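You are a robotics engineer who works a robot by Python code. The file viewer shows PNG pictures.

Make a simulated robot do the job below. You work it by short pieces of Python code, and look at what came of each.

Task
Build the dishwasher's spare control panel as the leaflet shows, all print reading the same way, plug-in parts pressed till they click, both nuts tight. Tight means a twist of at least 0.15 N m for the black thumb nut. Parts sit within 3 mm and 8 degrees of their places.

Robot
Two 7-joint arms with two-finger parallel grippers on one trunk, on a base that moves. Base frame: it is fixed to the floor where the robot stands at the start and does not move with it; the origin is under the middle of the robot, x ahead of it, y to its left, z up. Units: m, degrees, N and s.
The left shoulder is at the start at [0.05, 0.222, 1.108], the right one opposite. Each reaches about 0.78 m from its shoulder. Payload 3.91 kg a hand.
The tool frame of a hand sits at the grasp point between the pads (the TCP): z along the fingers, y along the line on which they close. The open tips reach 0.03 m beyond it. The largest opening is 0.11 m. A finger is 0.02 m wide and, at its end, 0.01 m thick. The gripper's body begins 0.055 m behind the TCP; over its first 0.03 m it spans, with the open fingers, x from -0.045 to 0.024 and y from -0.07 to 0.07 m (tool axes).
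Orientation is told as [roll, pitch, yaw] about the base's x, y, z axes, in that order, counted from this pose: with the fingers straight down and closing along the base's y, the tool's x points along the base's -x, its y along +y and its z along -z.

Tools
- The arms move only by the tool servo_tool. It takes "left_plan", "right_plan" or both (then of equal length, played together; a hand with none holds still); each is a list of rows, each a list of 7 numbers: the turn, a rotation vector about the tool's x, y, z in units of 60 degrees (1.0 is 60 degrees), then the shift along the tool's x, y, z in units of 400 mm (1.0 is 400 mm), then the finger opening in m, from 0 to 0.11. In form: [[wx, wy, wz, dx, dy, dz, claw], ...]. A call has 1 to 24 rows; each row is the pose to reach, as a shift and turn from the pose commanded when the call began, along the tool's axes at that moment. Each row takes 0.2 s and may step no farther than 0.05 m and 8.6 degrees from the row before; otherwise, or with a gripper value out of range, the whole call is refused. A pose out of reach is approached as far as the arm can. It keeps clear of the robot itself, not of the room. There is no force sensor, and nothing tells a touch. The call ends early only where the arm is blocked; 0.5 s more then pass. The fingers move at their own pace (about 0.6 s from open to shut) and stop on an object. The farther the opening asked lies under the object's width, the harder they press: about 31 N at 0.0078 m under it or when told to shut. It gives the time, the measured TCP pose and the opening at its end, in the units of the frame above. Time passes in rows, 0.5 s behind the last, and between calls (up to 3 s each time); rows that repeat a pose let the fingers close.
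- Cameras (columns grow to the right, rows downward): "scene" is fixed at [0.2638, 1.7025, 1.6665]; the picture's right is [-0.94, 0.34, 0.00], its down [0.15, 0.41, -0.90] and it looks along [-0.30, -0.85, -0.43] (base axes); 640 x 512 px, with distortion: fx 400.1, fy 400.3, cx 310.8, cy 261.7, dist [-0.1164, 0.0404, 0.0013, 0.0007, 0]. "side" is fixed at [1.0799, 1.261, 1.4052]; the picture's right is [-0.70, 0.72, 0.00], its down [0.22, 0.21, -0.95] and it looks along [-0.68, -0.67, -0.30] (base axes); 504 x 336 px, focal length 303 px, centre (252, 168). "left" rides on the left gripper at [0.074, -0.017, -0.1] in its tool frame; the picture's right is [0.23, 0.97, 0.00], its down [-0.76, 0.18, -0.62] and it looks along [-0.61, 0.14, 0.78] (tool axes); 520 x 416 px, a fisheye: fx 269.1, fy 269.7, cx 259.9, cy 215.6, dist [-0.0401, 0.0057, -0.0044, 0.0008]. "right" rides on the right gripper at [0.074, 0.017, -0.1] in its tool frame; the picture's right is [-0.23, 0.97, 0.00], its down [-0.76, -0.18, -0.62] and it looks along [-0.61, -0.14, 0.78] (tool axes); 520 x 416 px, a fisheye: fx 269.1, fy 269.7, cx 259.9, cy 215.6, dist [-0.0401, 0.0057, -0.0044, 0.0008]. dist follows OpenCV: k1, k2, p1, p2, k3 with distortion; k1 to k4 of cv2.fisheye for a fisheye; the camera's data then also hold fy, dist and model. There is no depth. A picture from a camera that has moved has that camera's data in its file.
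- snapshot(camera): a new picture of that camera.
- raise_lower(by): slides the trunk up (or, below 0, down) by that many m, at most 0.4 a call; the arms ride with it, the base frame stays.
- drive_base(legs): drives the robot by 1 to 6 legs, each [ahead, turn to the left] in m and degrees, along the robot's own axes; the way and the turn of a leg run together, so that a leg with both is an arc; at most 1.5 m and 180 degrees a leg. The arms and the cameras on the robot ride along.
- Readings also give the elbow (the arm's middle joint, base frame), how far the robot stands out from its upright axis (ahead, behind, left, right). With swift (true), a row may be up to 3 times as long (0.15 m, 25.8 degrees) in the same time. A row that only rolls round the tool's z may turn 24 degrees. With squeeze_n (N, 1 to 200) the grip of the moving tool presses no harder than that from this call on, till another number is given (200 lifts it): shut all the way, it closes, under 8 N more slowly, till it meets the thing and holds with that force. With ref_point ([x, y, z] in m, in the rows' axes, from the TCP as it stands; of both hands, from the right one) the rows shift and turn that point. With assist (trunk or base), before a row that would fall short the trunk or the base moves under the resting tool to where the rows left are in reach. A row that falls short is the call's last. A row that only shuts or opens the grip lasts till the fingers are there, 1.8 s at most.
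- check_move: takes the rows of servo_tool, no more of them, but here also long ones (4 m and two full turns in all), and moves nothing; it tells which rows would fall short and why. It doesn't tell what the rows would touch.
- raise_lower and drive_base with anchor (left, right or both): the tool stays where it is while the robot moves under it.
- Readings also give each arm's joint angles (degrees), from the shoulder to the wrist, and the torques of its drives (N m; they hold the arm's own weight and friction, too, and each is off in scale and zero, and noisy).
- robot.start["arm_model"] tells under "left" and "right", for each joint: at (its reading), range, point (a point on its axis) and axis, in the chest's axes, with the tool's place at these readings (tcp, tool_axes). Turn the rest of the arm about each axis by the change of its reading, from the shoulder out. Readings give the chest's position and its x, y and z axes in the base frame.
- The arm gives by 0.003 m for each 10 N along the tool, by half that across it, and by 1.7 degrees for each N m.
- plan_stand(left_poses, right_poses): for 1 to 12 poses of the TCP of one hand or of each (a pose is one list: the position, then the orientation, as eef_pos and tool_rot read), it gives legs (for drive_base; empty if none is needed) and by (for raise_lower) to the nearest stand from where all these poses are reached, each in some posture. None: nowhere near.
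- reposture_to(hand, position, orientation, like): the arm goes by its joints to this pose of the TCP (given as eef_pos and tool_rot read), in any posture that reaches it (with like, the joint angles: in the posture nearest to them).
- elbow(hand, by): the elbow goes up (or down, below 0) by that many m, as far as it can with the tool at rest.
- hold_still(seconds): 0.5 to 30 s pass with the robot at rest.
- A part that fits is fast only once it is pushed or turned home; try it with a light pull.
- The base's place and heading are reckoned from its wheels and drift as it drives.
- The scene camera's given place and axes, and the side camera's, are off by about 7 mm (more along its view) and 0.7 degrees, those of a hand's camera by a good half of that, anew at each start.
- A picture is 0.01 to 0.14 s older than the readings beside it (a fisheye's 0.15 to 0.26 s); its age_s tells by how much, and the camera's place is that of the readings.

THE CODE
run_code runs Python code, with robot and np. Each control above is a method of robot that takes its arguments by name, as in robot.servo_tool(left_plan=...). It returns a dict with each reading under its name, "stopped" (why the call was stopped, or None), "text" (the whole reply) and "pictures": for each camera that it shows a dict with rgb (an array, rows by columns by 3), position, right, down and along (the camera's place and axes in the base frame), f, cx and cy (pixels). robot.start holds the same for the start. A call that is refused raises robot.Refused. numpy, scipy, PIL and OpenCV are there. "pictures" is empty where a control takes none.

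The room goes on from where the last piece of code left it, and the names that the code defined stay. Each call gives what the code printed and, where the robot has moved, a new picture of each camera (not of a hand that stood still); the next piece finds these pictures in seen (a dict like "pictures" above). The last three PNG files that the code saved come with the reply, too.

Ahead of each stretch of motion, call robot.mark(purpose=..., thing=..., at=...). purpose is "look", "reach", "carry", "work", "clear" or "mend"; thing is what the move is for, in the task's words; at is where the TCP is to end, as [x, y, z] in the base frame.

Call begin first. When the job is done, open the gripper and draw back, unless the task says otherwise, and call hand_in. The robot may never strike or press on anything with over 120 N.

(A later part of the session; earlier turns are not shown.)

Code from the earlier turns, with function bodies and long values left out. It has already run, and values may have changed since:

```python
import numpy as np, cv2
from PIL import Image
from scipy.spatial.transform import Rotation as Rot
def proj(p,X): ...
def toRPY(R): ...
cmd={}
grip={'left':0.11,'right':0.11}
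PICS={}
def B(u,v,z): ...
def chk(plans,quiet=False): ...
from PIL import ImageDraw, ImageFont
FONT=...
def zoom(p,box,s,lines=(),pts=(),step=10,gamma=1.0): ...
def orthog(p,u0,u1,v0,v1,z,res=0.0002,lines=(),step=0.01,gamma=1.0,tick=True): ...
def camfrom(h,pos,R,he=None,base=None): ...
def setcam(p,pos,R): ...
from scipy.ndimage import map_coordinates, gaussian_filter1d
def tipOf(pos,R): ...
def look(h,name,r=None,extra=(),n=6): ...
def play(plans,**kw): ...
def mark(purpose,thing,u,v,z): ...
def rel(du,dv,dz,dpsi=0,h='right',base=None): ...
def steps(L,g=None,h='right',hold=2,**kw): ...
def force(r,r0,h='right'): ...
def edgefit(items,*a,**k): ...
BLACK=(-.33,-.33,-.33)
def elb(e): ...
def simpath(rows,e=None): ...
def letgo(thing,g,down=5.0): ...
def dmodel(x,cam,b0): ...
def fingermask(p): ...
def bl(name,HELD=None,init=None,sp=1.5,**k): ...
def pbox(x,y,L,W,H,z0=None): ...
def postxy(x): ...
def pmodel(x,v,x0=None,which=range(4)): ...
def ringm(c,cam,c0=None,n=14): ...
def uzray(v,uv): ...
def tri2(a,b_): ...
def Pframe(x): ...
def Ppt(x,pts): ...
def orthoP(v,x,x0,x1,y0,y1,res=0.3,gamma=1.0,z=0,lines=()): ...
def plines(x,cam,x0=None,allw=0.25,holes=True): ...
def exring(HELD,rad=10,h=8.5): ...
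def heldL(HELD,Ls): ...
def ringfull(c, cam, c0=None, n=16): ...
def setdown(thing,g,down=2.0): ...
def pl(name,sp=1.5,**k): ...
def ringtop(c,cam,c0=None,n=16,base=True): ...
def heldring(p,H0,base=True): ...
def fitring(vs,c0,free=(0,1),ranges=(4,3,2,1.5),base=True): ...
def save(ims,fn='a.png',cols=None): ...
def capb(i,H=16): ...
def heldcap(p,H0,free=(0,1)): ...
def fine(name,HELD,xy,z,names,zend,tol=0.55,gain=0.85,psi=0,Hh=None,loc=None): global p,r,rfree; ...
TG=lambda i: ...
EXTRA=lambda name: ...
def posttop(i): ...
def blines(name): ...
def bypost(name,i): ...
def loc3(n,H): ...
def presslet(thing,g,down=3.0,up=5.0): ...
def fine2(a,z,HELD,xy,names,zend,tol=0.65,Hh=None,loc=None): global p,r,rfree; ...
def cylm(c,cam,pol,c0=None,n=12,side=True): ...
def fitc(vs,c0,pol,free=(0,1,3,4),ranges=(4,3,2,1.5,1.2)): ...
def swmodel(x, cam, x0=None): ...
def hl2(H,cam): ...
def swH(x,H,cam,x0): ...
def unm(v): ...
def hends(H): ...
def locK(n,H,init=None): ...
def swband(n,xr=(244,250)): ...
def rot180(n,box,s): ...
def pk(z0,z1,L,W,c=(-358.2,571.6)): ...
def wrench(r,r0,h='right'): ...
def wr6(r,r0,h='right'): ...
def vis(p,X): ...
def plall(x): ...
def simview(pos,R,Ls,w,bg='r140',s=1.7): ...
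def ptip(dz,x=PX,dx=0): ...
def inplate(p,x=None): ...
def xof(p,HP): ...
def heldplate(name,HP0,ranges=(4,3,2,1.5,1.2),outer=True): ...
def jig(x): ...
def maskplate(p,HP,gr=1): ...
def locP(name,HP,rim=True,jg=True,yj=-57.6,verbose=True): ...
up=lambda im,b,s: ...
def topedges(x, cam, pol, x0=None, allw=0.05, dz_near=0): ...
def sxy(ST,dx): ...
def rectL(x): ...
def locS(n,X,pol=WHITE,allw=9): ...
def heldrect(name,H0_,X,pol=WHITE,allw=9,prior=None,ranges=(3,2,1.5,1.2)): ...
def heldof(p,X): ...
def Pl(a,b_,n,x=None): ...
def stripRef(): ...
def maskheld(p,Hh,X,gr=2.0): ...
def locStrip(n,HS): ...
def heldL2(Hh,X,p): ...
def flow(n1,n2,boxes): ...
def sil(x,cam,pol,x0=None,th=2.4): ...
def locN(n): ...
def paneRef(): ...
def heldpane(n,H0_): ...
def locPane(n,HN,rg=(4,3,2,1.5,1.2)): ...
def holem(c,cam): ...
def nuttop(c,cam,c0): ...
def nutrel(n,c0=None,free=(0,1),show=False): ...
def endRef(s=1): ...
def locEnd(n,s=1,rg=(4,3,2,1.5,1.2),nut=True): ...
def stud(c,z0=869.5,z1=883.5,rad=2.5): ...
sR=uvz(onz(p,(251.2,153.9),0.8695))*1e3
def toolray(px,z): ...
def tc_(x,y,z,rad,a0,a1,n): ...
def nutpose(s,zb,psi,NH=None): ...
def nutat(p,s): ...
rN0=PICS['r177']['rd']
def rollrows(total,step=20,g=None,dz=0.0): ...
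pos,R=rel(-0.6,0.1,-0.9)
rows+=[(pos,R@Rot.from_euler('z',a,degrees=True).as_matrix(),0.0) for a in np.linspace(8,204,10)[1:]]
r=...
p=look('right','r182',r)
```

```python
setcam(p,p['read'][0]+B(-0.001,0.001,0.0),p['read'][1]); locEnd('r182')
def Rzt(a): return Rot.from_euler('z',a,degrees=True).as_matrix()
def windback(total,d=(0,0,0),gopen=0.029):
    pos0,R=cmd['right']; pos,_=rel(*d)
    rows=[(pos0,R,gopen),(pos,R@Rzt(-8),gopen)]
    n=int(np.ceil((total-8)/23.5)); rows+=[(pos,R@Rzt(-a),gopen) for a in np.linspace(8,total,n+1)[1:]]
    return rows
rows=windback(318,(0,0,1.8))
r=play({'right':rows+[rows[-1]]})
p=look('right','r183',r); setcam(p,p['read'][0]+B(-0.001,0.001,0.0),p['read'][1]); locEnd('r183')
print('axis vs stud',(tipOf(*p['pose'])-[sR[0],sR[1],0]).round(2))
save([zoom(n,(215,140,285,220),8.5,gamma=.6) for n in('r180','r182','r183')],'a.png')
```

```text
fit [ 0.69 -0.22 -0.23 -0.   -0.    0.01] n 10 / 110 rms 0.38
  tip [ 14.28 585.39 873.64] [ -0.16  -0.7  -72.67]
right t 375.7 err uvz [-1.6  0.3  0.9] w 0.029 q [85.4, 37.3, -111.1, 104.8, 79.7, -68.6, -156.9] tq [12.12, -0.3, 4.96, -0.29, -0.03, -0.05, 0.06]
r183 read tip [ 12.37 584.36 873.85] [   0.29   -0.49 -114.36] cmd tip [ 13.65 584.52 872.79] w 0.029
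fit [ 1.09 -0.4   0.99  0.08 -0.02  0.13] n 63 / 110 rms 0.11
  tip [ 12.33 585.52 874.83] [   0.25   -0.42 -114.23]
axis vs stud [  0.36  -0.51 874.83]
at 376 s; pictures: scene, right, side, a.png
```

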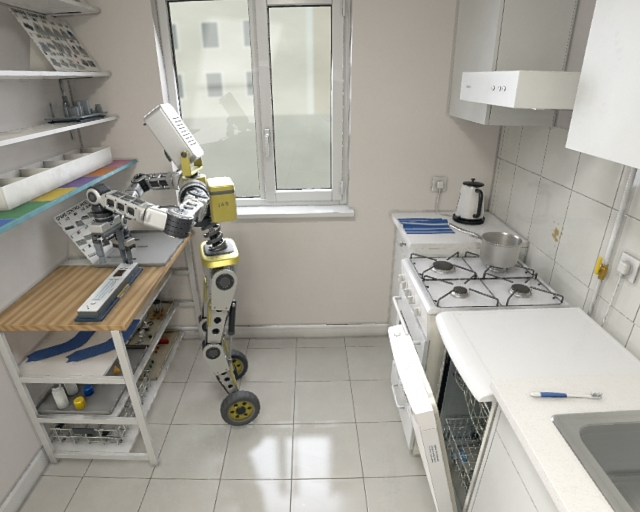

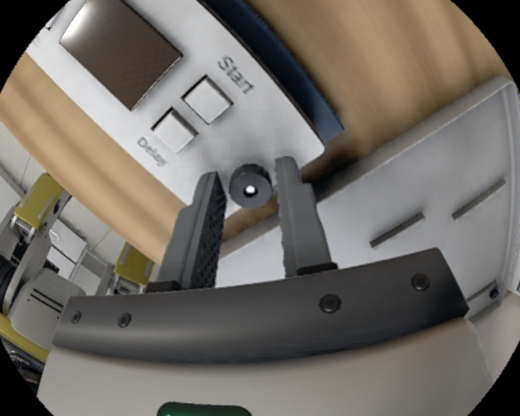

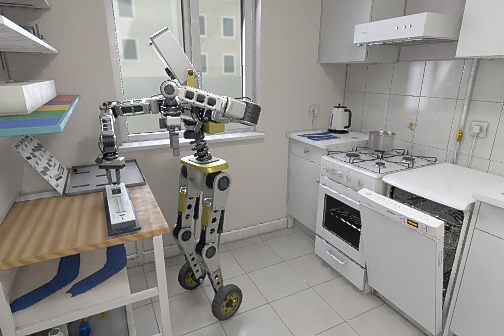

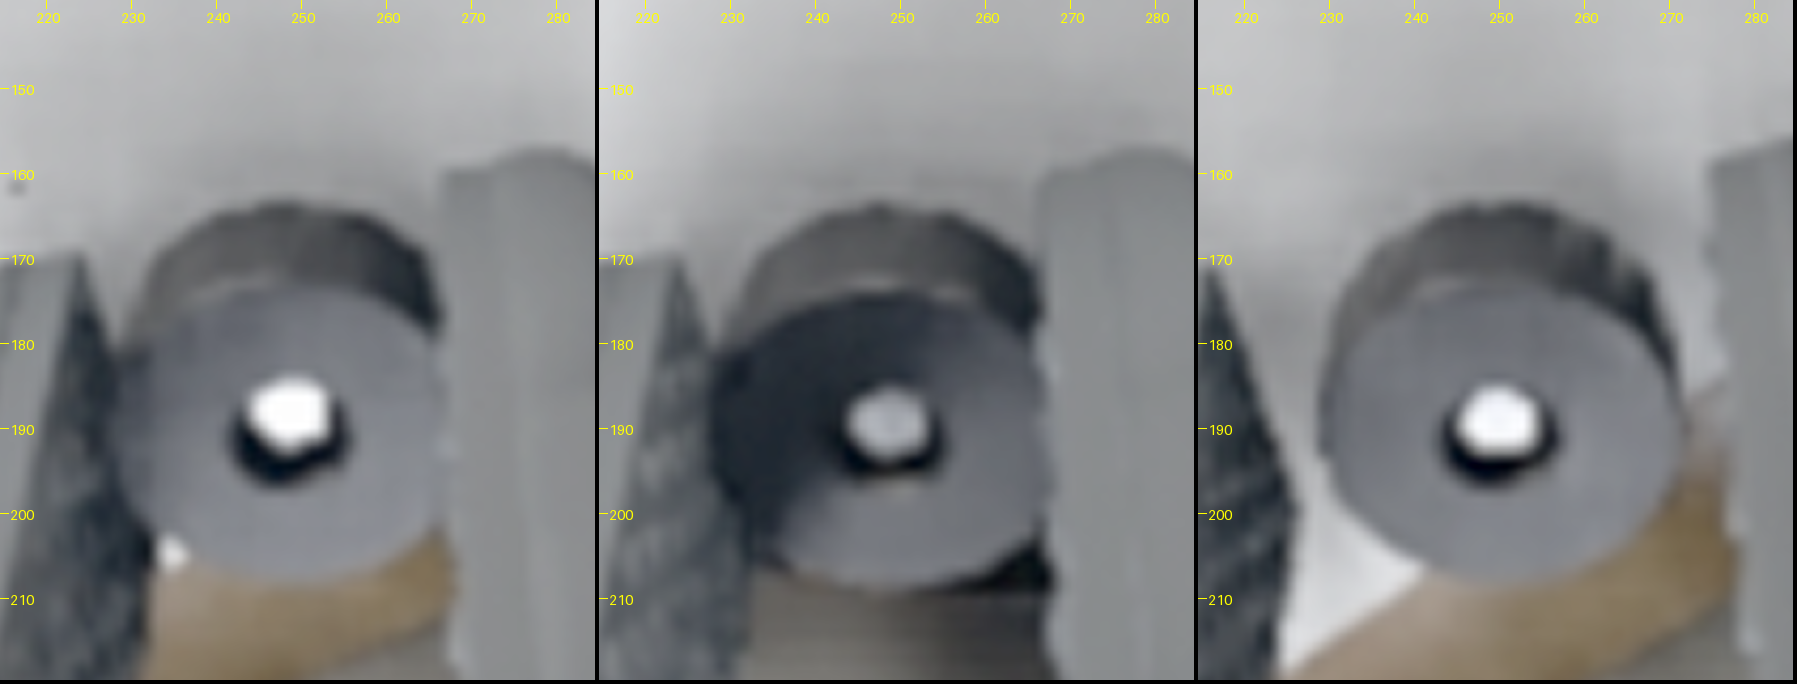

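```python
def nutz(n,s,z0=884,show=False):
    p=PICS[n]; q=fingermask(p); c0=np.array([s[0],s[1],z0,10.89,3.6,0.])
    def m(c):
        L=nuttop(c,q['position'],c0); return L[:1]
    c=edgefit([(q,m)],c0,[2],minw=1,ranges=(4,3,2,1.5,1.2),verbose=False)
    cf=edgefit([(q,lambda c:cylm(c,q['position'],BLACK,np.array([s[0],s[1],z0-9.3,11,9.3]))[1:2])],np.array([s[0],s[1],c[2]-9.3,11,9.3]),[2],minw=1,ranges=(3,2,1.5,1.2),verbose=False)
    print(n,'nut top z',c[2].round(2),'foot z',cf[2].round(2)); return c[2]
for n in('r180','r183'): nutz(n,sR)
def stroke(total,dz=-1.0,d=(0,0),sq=14,close=True):
    pos0,R=cmd['right']; rows=[(pos0,R,0.0)]*2 if close else []
    pos,_=rel(d[0],d[1],dz)
    rows+=[(pos,R@Rzt(8),0.0)]
    n=int(np.ceil((total-8)/23.5)); rows+=[(pos,R@Rzt(a),0.0) for a in np.linspace(8,total,n+1)[1:]]
    return rows
```

```text
r180 nut top z 885.59 foot z 878.17
r183 nut top z 885.27 foot z 877.17
at 376 s; pictures: none, as the robot has not moved
```

```python
rows=stroke(314,dz=-1.2,d=(-0.2,0.3))
r=play({'right':rows+[rows[-1]]},squeeze_n=14)
p=look('right','r184',r); print(force(r,rN0))
save([zoom(n,(215,140,285,220),8.5,gamma=.6) for n in('r182','r183','r184')],'a.png')
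```

```text
right t 379.9 err uvz [ 0.3 -0.1  1.3] w 0.0208 q [65.3, 39.6, -86.0, 104.3, 68.7, -84.0, 152.3] tq [12.92, -1.16, 6.23, 2.07, -0.18, 0.94, 0.06]
r184 read tip [ 13.26 584.55 872.91] [ -0.47  -0.53 -68.47] cmd tip [ 13.45 584.82 871.59] w 0.0208
[-4.2  0.   0.8]
at 380 s; pictures: scene, right, side, a.png
```

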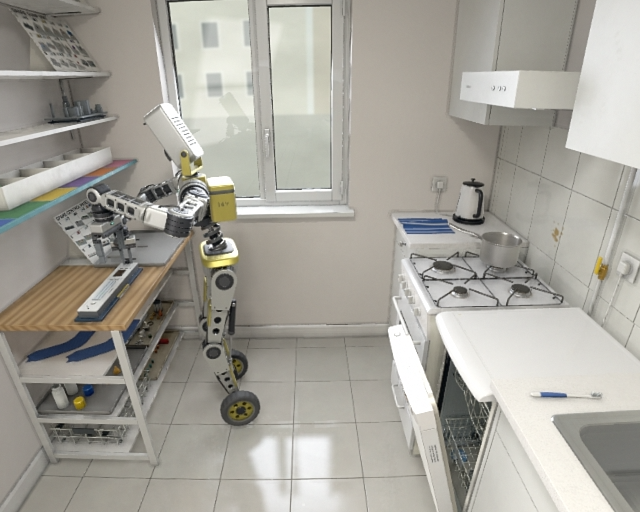

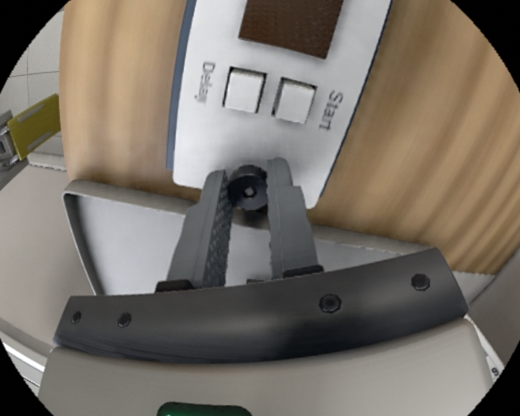

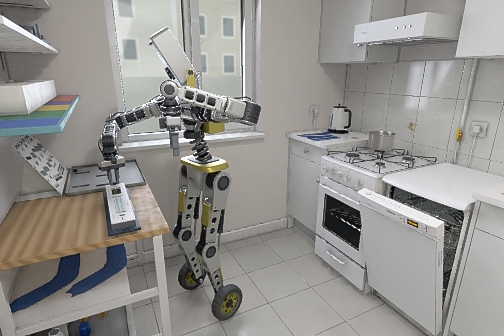

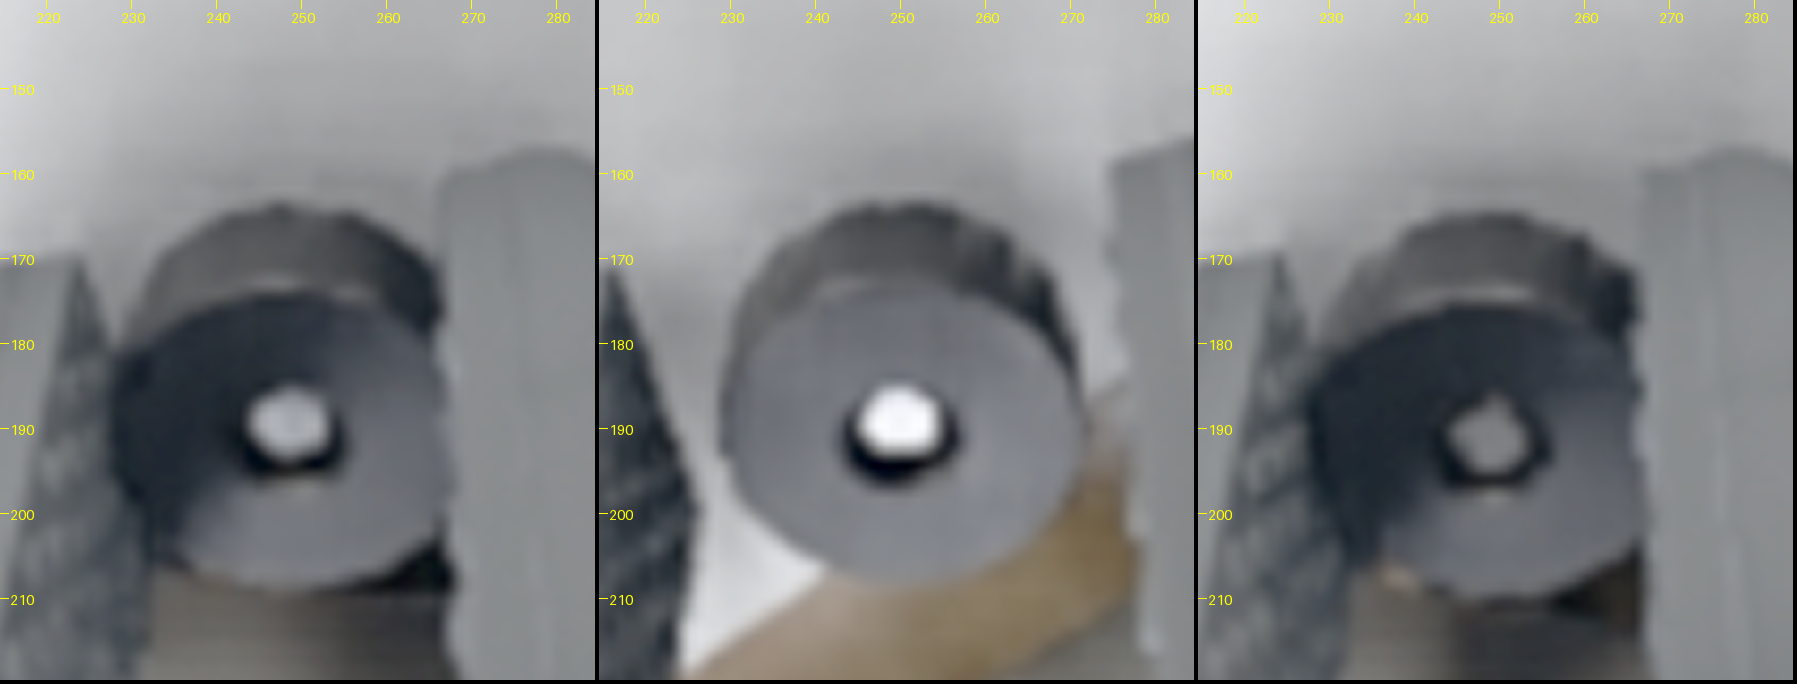

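```python
k=185
def cycle(tag,lift=1.2,total=314,sq=14,s=None):
    global r,p
    rows=windback(total,(0,0,lift)); r=play({'right':rows})
    rows=stroke(total,dz=-lift); r=play({'right':rows+[rows[-1]]},squeeze_n=sq)
    p=look('right',tag,r); return r['right_joint torques'][6]
for i in range(2):
    tq=cycle('r%d'%k); k+=1
    if abs(tq)>0.12: break
save([zoom('r%d'%j,(215,140,285,220),8.5,gamma=.6) for j in range(184,k)],'a.png')
```

```text
right t 383.8 err uvz [0.1 1.2 3. ] w 0.0287 q [85.1, 37.5, -110.4, 104.7, 79.7, -69.1, -157.3] tq [12.75, -0.34, 5.05, -0.14, 0.0, -0.06, 0.08]
right t 388.1 err uvz [-0.5 -0.1  1.2] w 0.0214 q [65.3, 39.4, -86.0, 104.3, 68.4, -84.3, 152.8] tq [12.65, 0.03, 5.77, 1.19, -0.61, 0.47, 0.01]
r185 read tip [ 13.38 584.59 873.42] [ -0.16  -0.83 -68.63] cmd tip [ 13.45 584.82 871.59] w 0.0214
right t 392.1 err uvz [-0.2  1.2  1.1] w 0.0292 q [84.5, 37.6, -110.5, 104.5, 78.9, -68.7, -157.2] tq [12.77, 0.13, 4.97, 0.49, -0.1, 0.07, -0.03]
right t 396.3 err uvz [-0.5 -0.2  1.9] w 0.0213 q [65.1, 39.4, -85.7, 104.3, 68.5, -84.4, 152.1] tq [12.3, 0.52, 5.27, 1.03, -0.28, 0.31, 0.12]
r186 read tip [ 13.22 584.58 873.6 ] [ -0.41  -0.75 -68.05] cmd tip [ 13.45 584.82 871.59] w 0.0213
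at 396 s; pictures: scene, side, a.png
```

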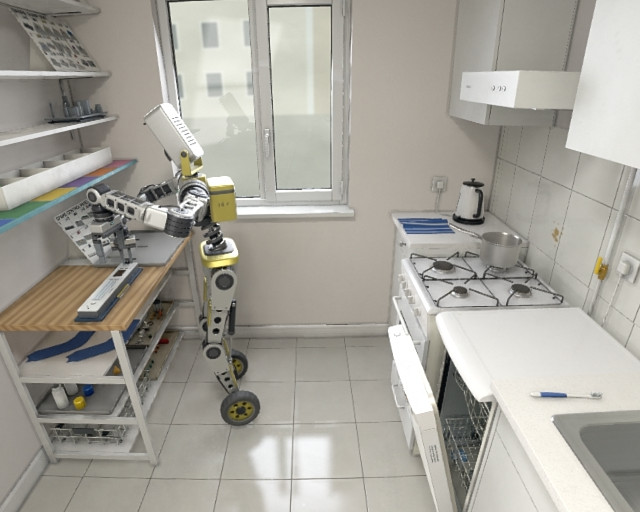

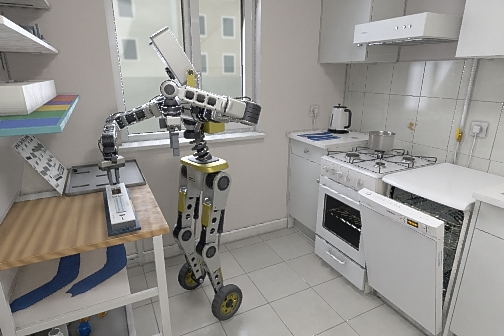

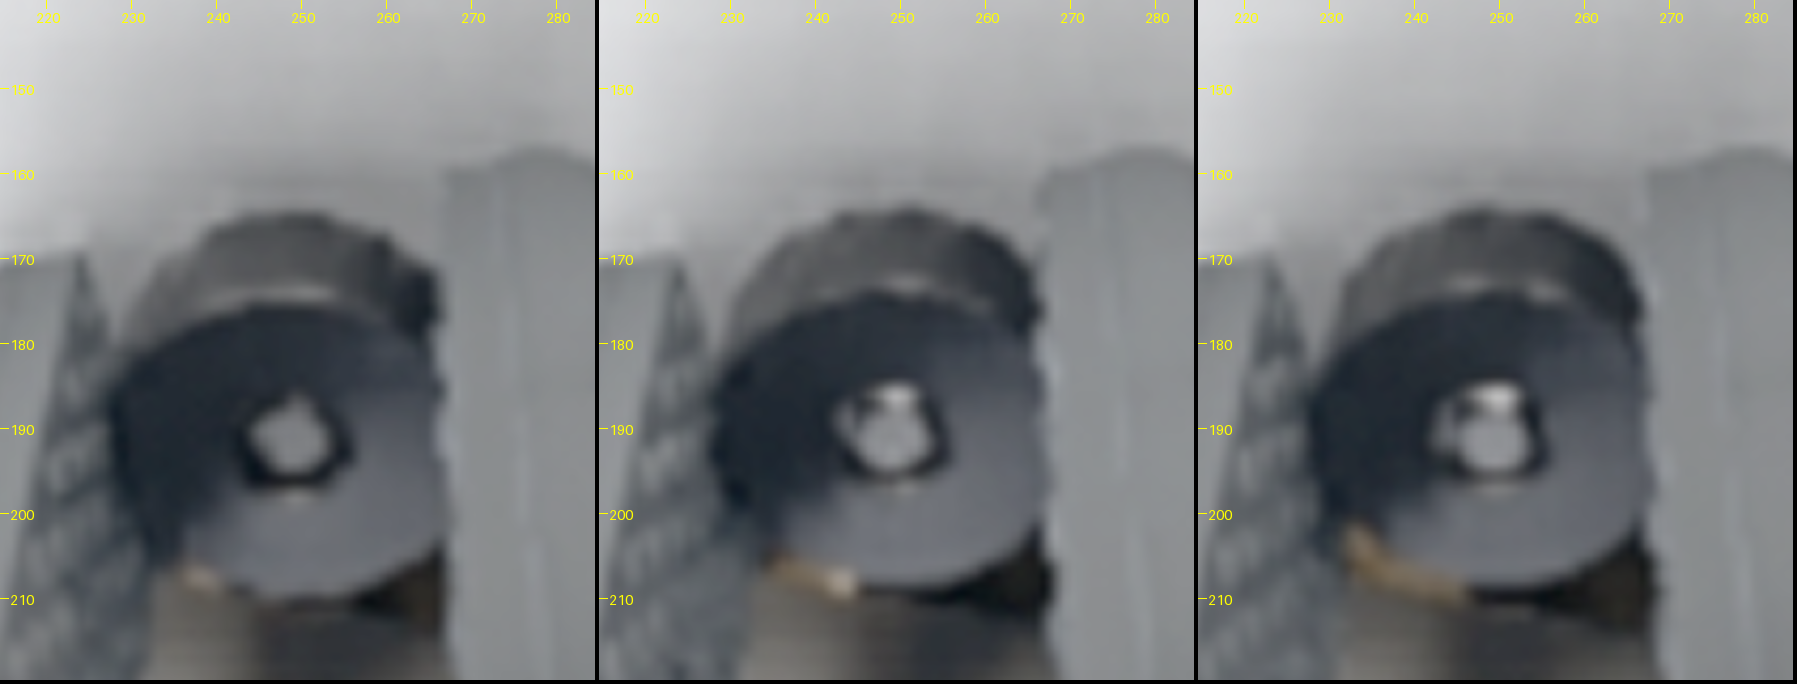

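```python
pos,R=cmd['right']
r=play({'right':[(pos,R,0.0),(pos,R@Rzt(6),0.0),(pos,R@Rzt(12),0.0),(pos,R@Rzt(12),0.0)]},squeeze_n=20)
p=look('right','r187',r)
def j7(n=6):
    return [robot.snapshot(camera='side').get('right_joint torques',[None]*7)[6] for i in range(n)]
print(j7())
def unwrap(n,rad=(5,10.5),z=None):
    pass
save([zoom(n,(215,140,285,220),11,gamma=.5) for n in('r186','r187')],'a.png')
```

```text
right t 397.3 err uvz [-0.5  0.2  1.7] w 0.021 q [63.6, 39.5, -83.9, 104.5, 67.5, -85.0, 163.8] tq [10.96, 0.47, 4.77, 0.86, -0.05, -0.04, 0.1]
r187 read tip [ 12.58 584.65 873.41] [ -0.06  -0.36 -80.2 ] cmd tip [ 13.45 584.82 871.59] w 0.021
[None, None, None, None, None, None]
at 397 s; pictures: scene, right, side, a.png
```

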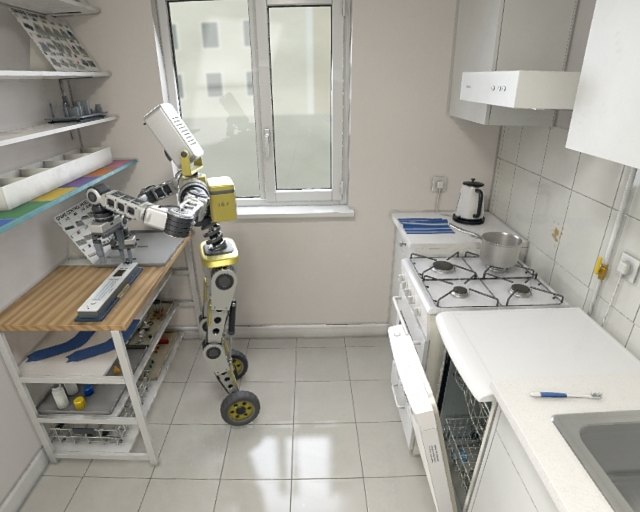

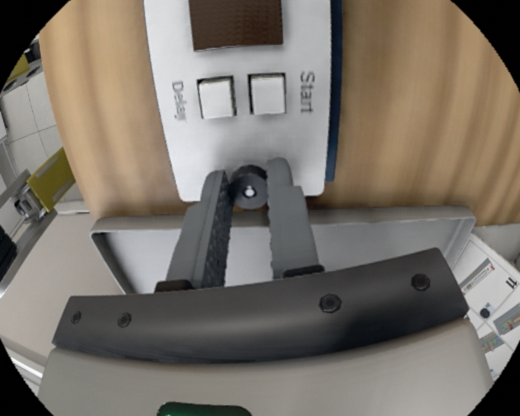

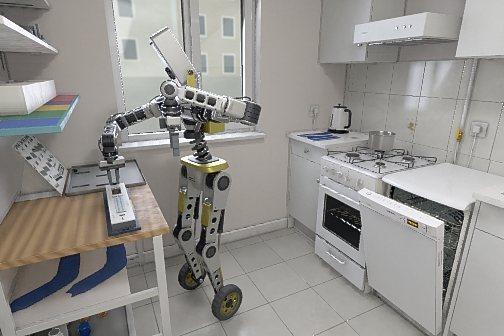

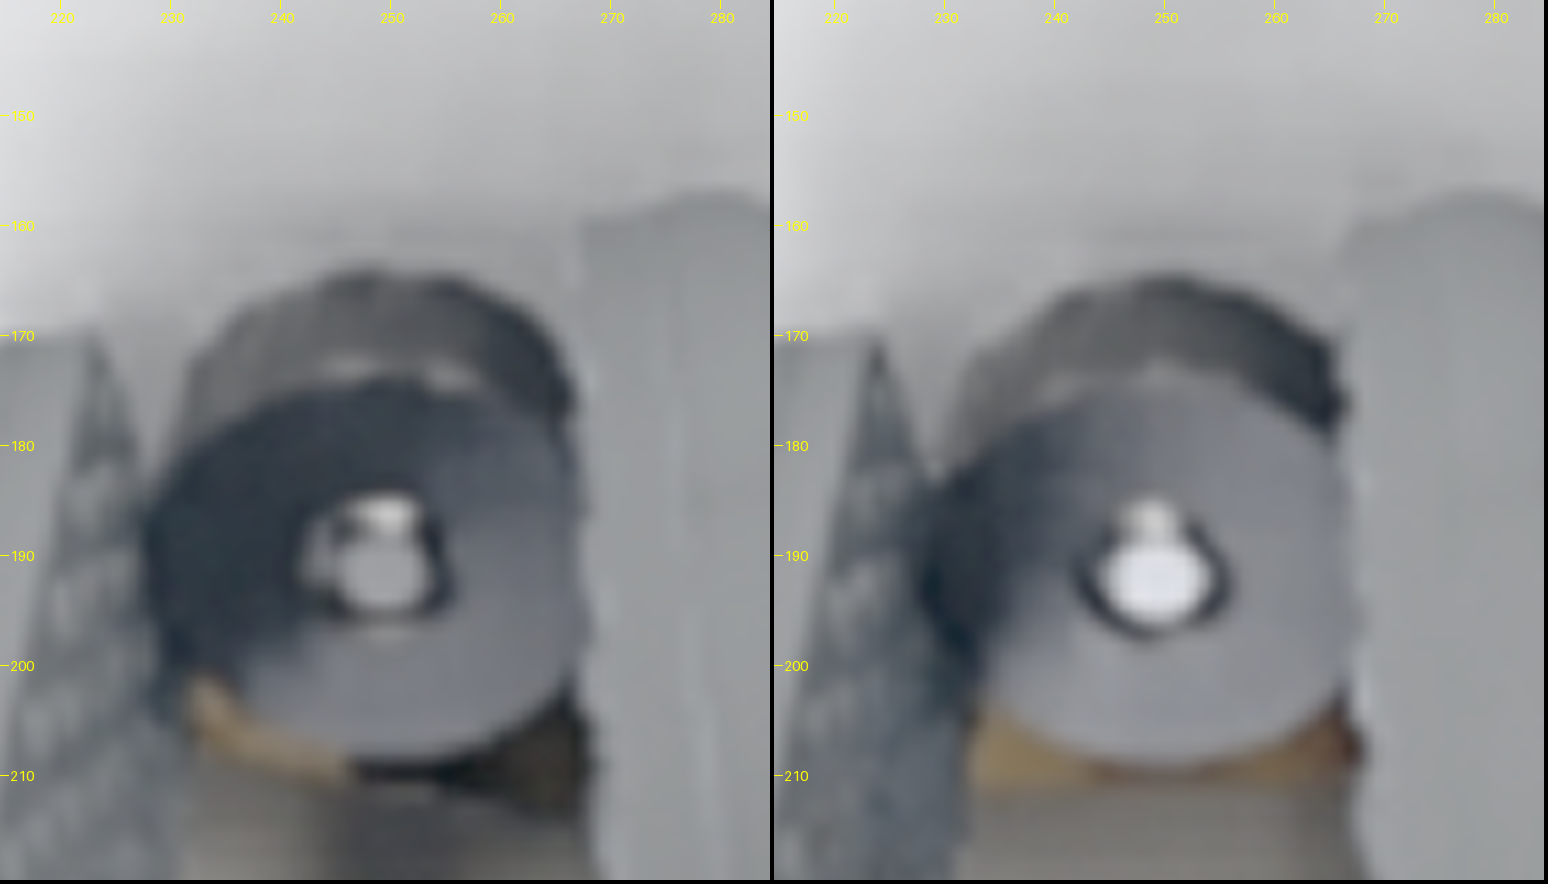

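```python
pos,R=cmd['right']
r=play({'right':[(pos,R,0.0),(pos,R@Rzt(5),0.0)]},squeeze_n=27)
p=look('right','r188',r)
def polar(n,s,z,gam=.5):
    return orthog(n,(s[0]-16)/1e3,(s[0]+16)/1e3,(s[1]-16)/1e3,(s[1]+16)/1e3,z/1e3,res=0.00007,gamma=gam)
save([polar(n,(13.2,584.6),874.5) for n in('r185','r186','r187','r188')],'a.png')
print(r['text'][:1500])
```

```text
right t 398.1 err uvz [-0.5  0.2  1.6] w 0.0204 q [63.1, 39.5, -83.1, 104.5, 67.3, -85.4, 168.3] tq [11.54, 0.78, 5.2, 1.17, -0.02, -0.02, 0.16]
r188 read tip [ 12.43 585.05 873.42] [ -0.03  -0.39 -84.93] cmd tip [ 13.45 584.82 871.59] w 0.0204
t: 398.1
left_eef_pos: [0.5061, 0.3185, 1.1557]
left_tool_rot: [-0.1, 0.1, -26.0]
left_grip_width: 0.1101
left_joint angles: [110.8, 79.8, -90.3, 110.9, -78.9, 107.5, -172.3]
left_joint torques: [6.76, -3.5, 6.7, -0.44, -0.03, 0.14, -0.2]
left_elbow: [0.2689, 0.4529, 1.2567]
right_eef_pos: [0.5464, -0.209, 0.9012]
right_tool_rot: [0.0, -0.5, -104.4]
right_grip_width: 0.0204
right_joint angles: [63.1, 39.5, -83.1, 104.5, 67.3, -85.4, 168.3]
right_joint torques: [11.54, 0.78, 5.2, 1.17, -0.02, -0.02, 0.16]
right_elbow: [0.4029, -0.4556, 1.1243]
right joints allow a turn about the tool's z of: [0.0, -340.0]
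trunk travel left (down, up): [-0.474, 0.009]
robot x, y, heading: [0.1428, -0.0543, -0.9]
stands out: [0.466, 0.293, 0.572, 0.458]
chest position: [0.1422, -0.0559, 1.2306]
chest axes: [[0.9999, -0.0163, 0.0], [0.0163, 0.9999, 0.0], [0.0, 0.0, 1.0]]
at 398 s; pictures: scene, right, side, a.png
```

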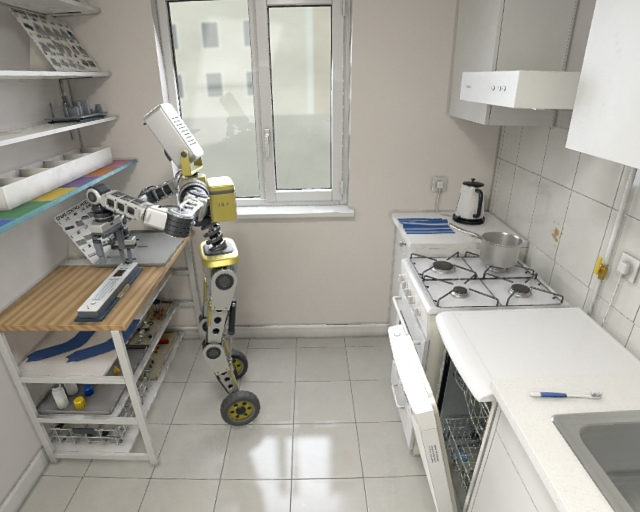

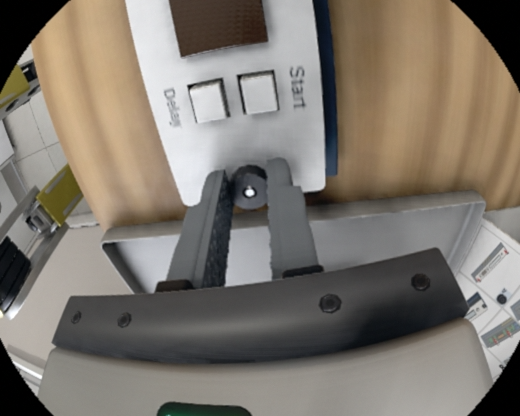

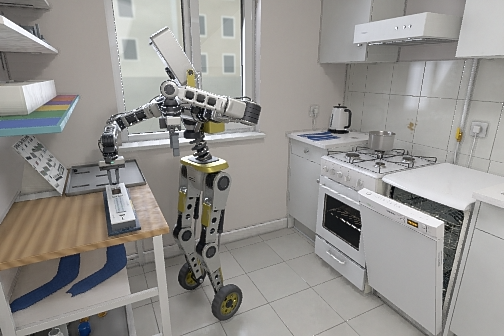

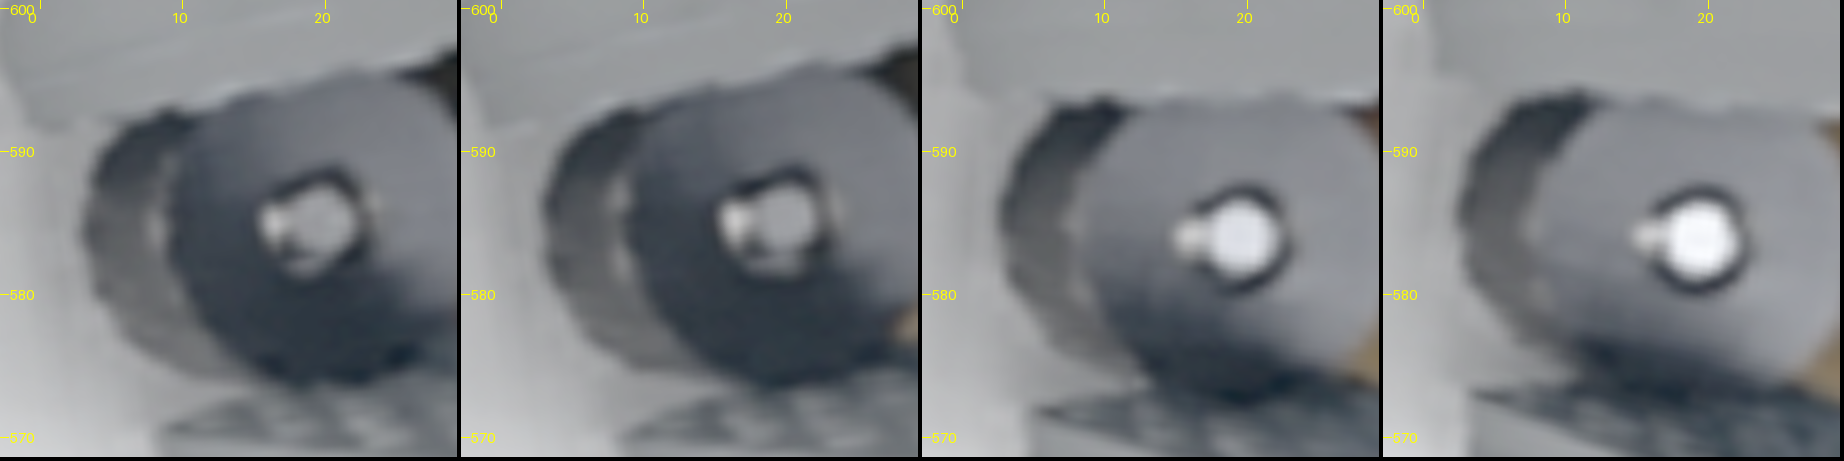

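```python
def prof(n,z=27.5,N=8):
    p=PICS[n]; t=camfrom('right',np.zeros(3),np.eye(3),base=p); g=((p['rgb'].astype(float)/255)**2.1).mean(2)
    ang=np.arange(-62,56,1.0); rr_=np.arange(8.0,14.0,0.05); out=[]
    for a in ang:
        X=np.c_[-0.3+rr_*np.cos(np.radians(a)),-0.2+rr_*np.sin(np.radians(a)),np.full(len(rr_),z)]/1e3; uv=proj(t,X)
        f=map_coordinates(g,[uv[:,1],uv[:,0]],order=3); lo=f[15:30].mean(); hi=f[-20:].mean()
        out.append(rr_[-1]-((f[22:]-lo)/(hi-lo)).sum()*0.05)
    out=np.array(out); A=np.c_[np.ones(len(ang)),np.cos(np.radians(ang)),np.sin(np.radians(ang))]
    return ang,out-A@np.linalg.lstsq(A,out,rcond=None)[0]
names=['r175','r178','r179','r180','r181','r182','r184','r185','r186','r187','r188']
im=Image.new('RGB',(1300,len(names)*110+20),'white'); d=ImageDraw.Draw(im)
PR={}
for i,n in enumerate(names):
    a,e=prof(n); PR[n]=e; d.line([(100+(x+62)*10,60+i*110-y*170) for x,y in zip(a,e)],fill='black',width=2); d.text((5,50+i*110),n,fill='red',font=FONT)
for x in range(-60,56,10): d.line([(100+(x+62)*10,0),(100+(x+62)*10,im.size[1])],fill=(200,200,255)); d.text((103+(x+62)*10,2),str(x),fill='blue',font=FONT)
im.save('a.png')
def xc(n1,n2):
    a,b_=PR[n1],PR[n2]; cs=[(s,np.corrcoef(a[20:-20],np.roll(b_,-s)[20:-20])[0,1]) for s in range(-18,19)]
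    return sorted([(round(float(c),2),s) for s,c in cs])[::-1][:4]
for a,b_ in(('r178','r180'),('r180','r181'),('r181','r182'),('r186','r187'),('r187','r188'),('r186','r188'),('r185','r186')): print(a,b_,xc(a,b_))
```

```text
r178 r180 [(0.71, 12), (0.71, 11), (0.71, 10), (0.7, 13)]
r180 r181 [(0.41, -16), (0.4, -17), (0.38, 18), (0.35, 17)]
r181 r182 [(0.84, 7), (0.84, 6), (0.84, 5), (0.83, 8)]
r186 r187 [(0.93, 4), (0.93, 3), (0.93, 2), (0.93, 1)]
r187 r188 [(0.98, 4), (0.98, 3), (0.98, 2), (0.98, 1)]
r186 r188 [(0.97, 5), (0.97, 4), (0.96, 6), (0.96, 3)]
r185 r186 [(0.94, 2), (0.94, 1), (0.93, 3), (0.93, 0)]
at 398 s; pictures: a.png
```

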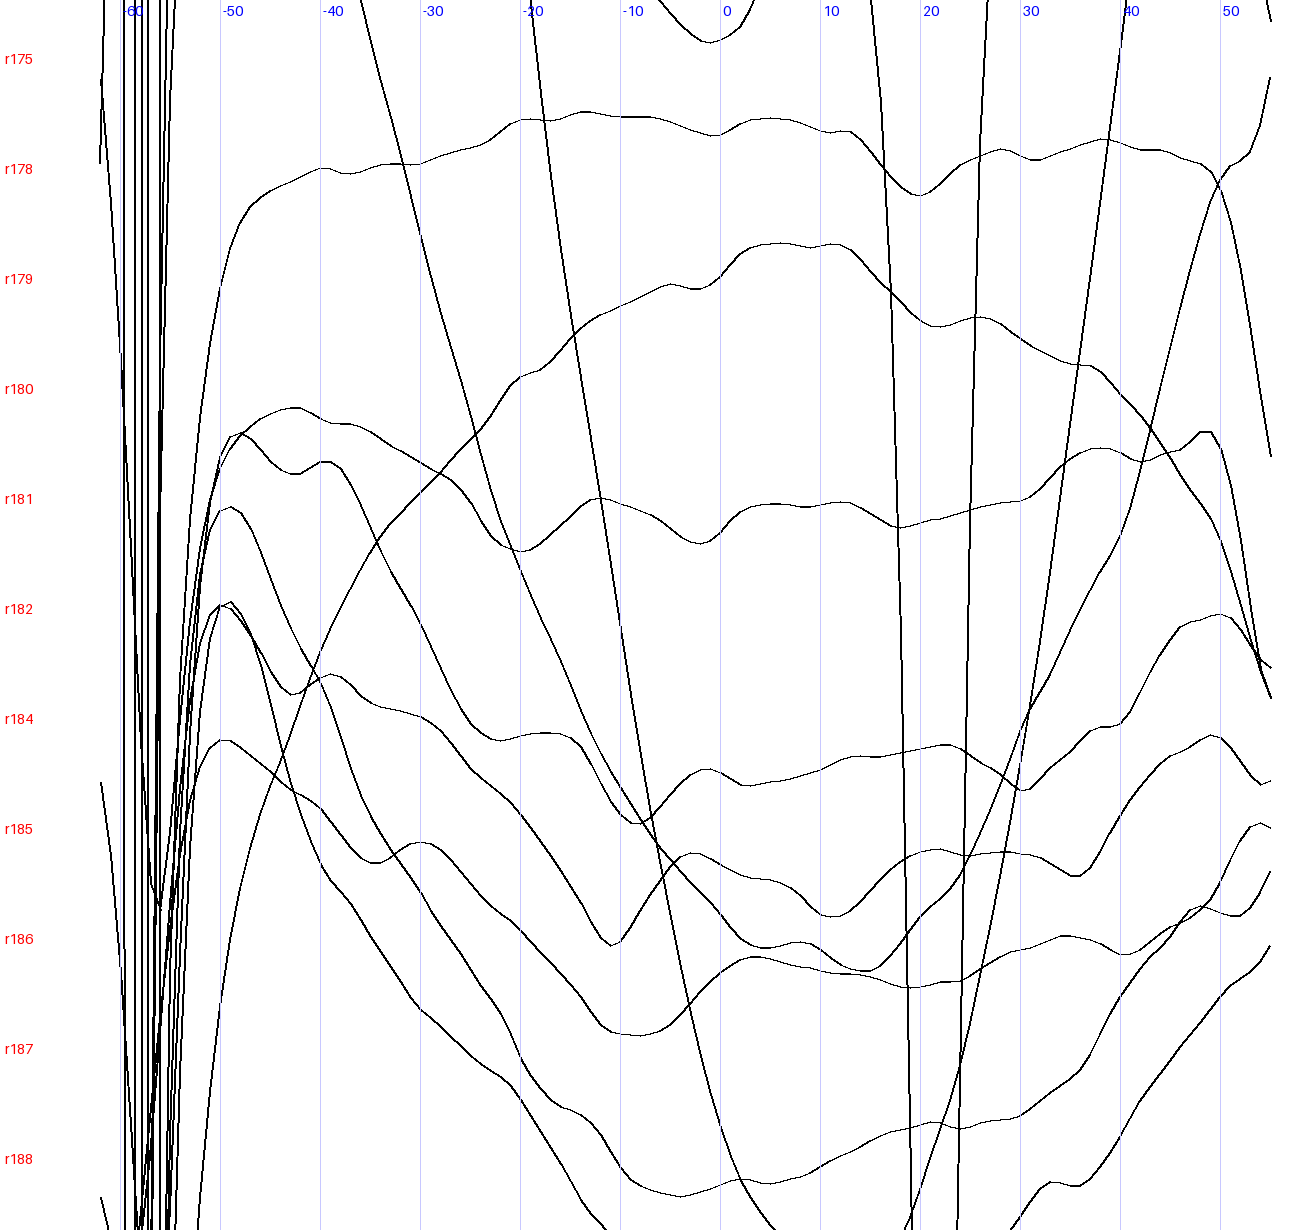

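```python
def prof(n,z=27.5):
    p=PICS[n]; t=camfrom('right',np.zeros(3),np.eye(3),base=p); g=((p['rgb'].astype(float)/255)**2.1).mean(2)
    ang=np.arange(-34,50,1.0); rr_=np.arange(8.0,13.6,0.05); out=[]
    for a in ang:
        X=np.c_[-0.3+rr_*np.cos(np.radians(a)),-0.2+rr_*np.sin(np.radians(a)),np.full(len(rr_),z)]/1e3; uv=proj(t,X)
        f=map_coordinates(g,[uv[:,1],uv[:,0]],order=3); d_=gaussian_filter1d(f,6,order=1); d_[:25]=0; k_=d_.argmax(); w_=np.clip(d_-0.5*d_[k_],0,None)
        out.append((w_*rr_).sum()/w_.sum())
    out=np.array(out); return ang,out-np.polyval(np.polyfit(ang,out,2),ang)
im=Image.new('RGB',(1300,len(names)*110+20),'white'); d=ImageDraw.Draw(im)
for i,n in enumerate(names):
    a,e=prof(n); PR[n]=e; d.line([(100+(x+34)*14,60+i*110-y*200) for x,y in zip(a,e)],fill='black',width=2); d.text((5,50+i*110),n,fill='red',font=FONT)
for x in range(-30,50,10): d.line([(100+(x+34)*14,0),(100+(x+34)*14,im.size[1])],fill=(200,200,255)); d.text((103+(x+34)*14,2),str(x),fill='blue',font=FONT)
im.save('a.png')
```

```text
at 398 s; pictures: a.png
```

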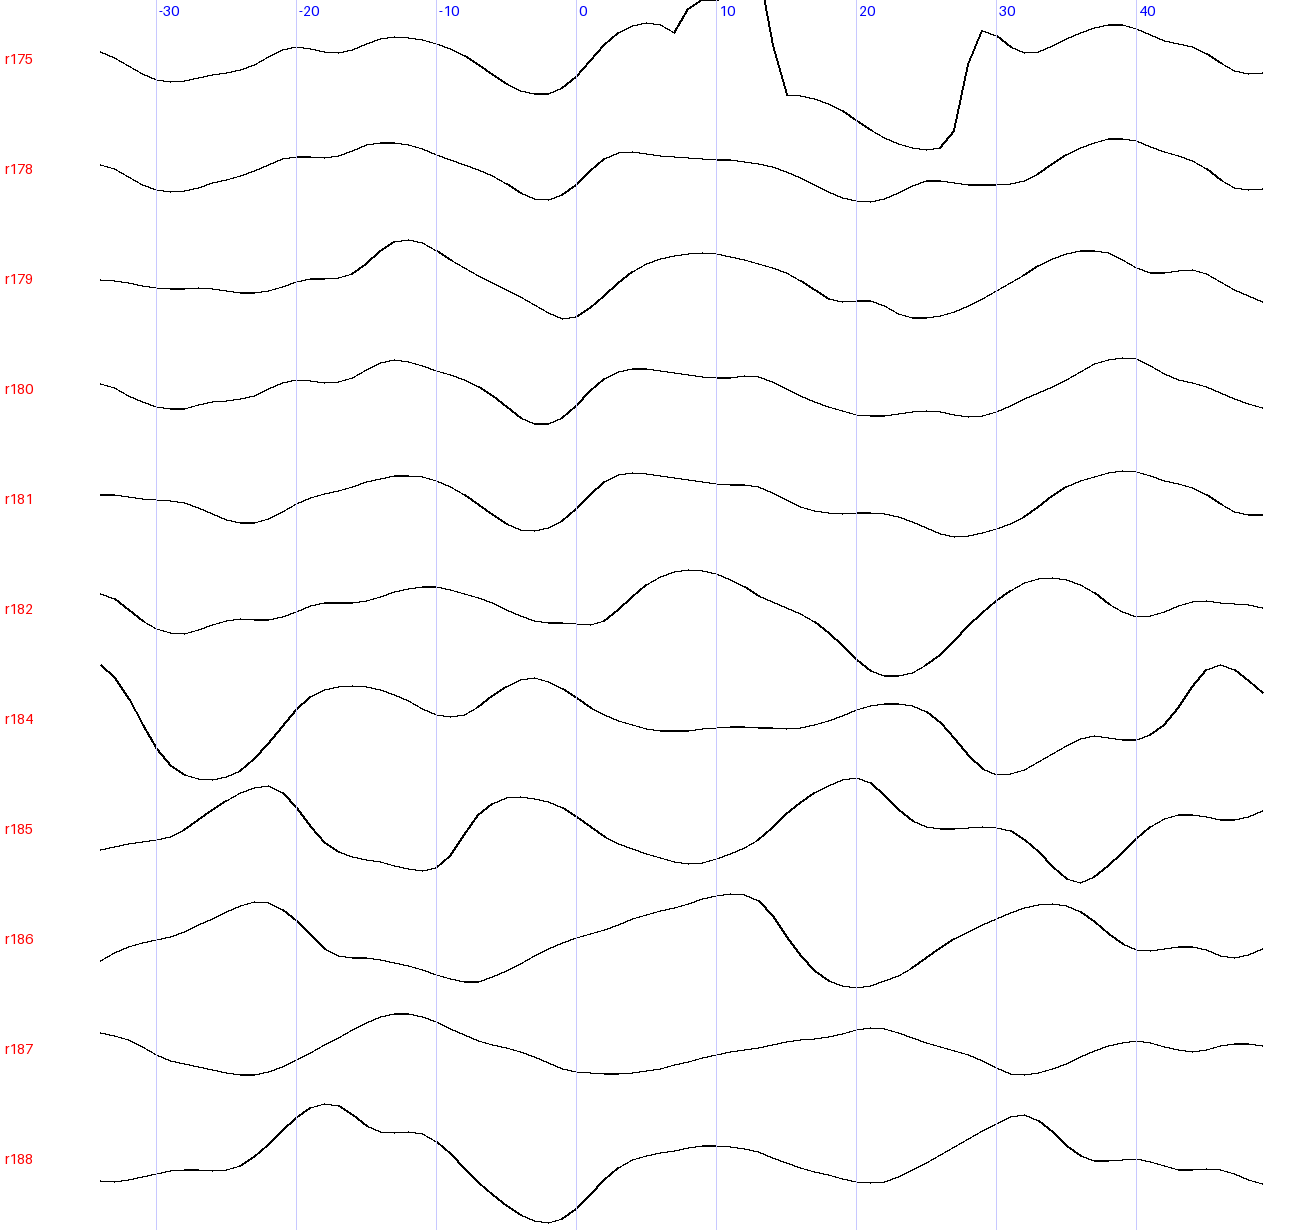

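```python
rows=windback(148,(-0.3,0.2,0.3)); r=play({'right':rows})
p=look('right','r189',r)
pos,R=cmd['right']
r=play({'right':[(pos,R,0.0),(pos,R,0.0),(pos,R@Rzt(10),0.0),(pos,R@Rzt(20),0.0)]},squeeze_n=200); p=look('right','r190',r)
pos,R=cmd['right']
r=play({'right':[(pos,R@Rzt(10),0.0),(pos,R@Rzt(20),0.0)]}); p=look('right','r191',r)
save([zoom(n,(190,120,310,230),5,gamma=.6) for n in('r189','r190','r191')],'a.png')
```

```text
right t 400.4 err uvz [-0.9 -1.4  1.9] w 0.0284 q [74.6, 39.4, -97.8, 104.4, 73.5, -76.7, 23.5] tq [12.23, 0.59, 4.8, 1.01, -0.1, -0.01, 0.05]
r189 read tip [ 12.6  583.92 873.41] [-0.33  0.32 62.98] cmd tip [ 13.15 585.02 871.89] w 0.0284
right t 401.8 err uvz [-0.3  0.7  1.2] w 0.0207 q [72.7, 39.5, -95.4, 104.0, 72.9, -78.2, 42.2] tq [12.23, 1.3, 5.29, 0.29, -0.14, 0.04, 0.33]
r190 read tip [ 13.02 585.99 873.9 ] [-0.27  0.46 43.39] cmd tip [ 13.15 585.02 871.89] w 0.0207
right t 402.6 err uvz [0.7 0.2 1.7] w 0.0207 q [72.0, 39.8, -94.4, 104.3, 72.3, -78.6, 62.8] tq [12.13, 2.16, 5.14, 0.57, -0.2, -0.38, 0.1]
r191 read tip [ 13.03 586.2  873.56] [-0.39  0.17 22.75] cmd tip [ 13.15 585.02 871.89] w 0.0207
at 403 s; pictures: scene, right, side, a.png
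```

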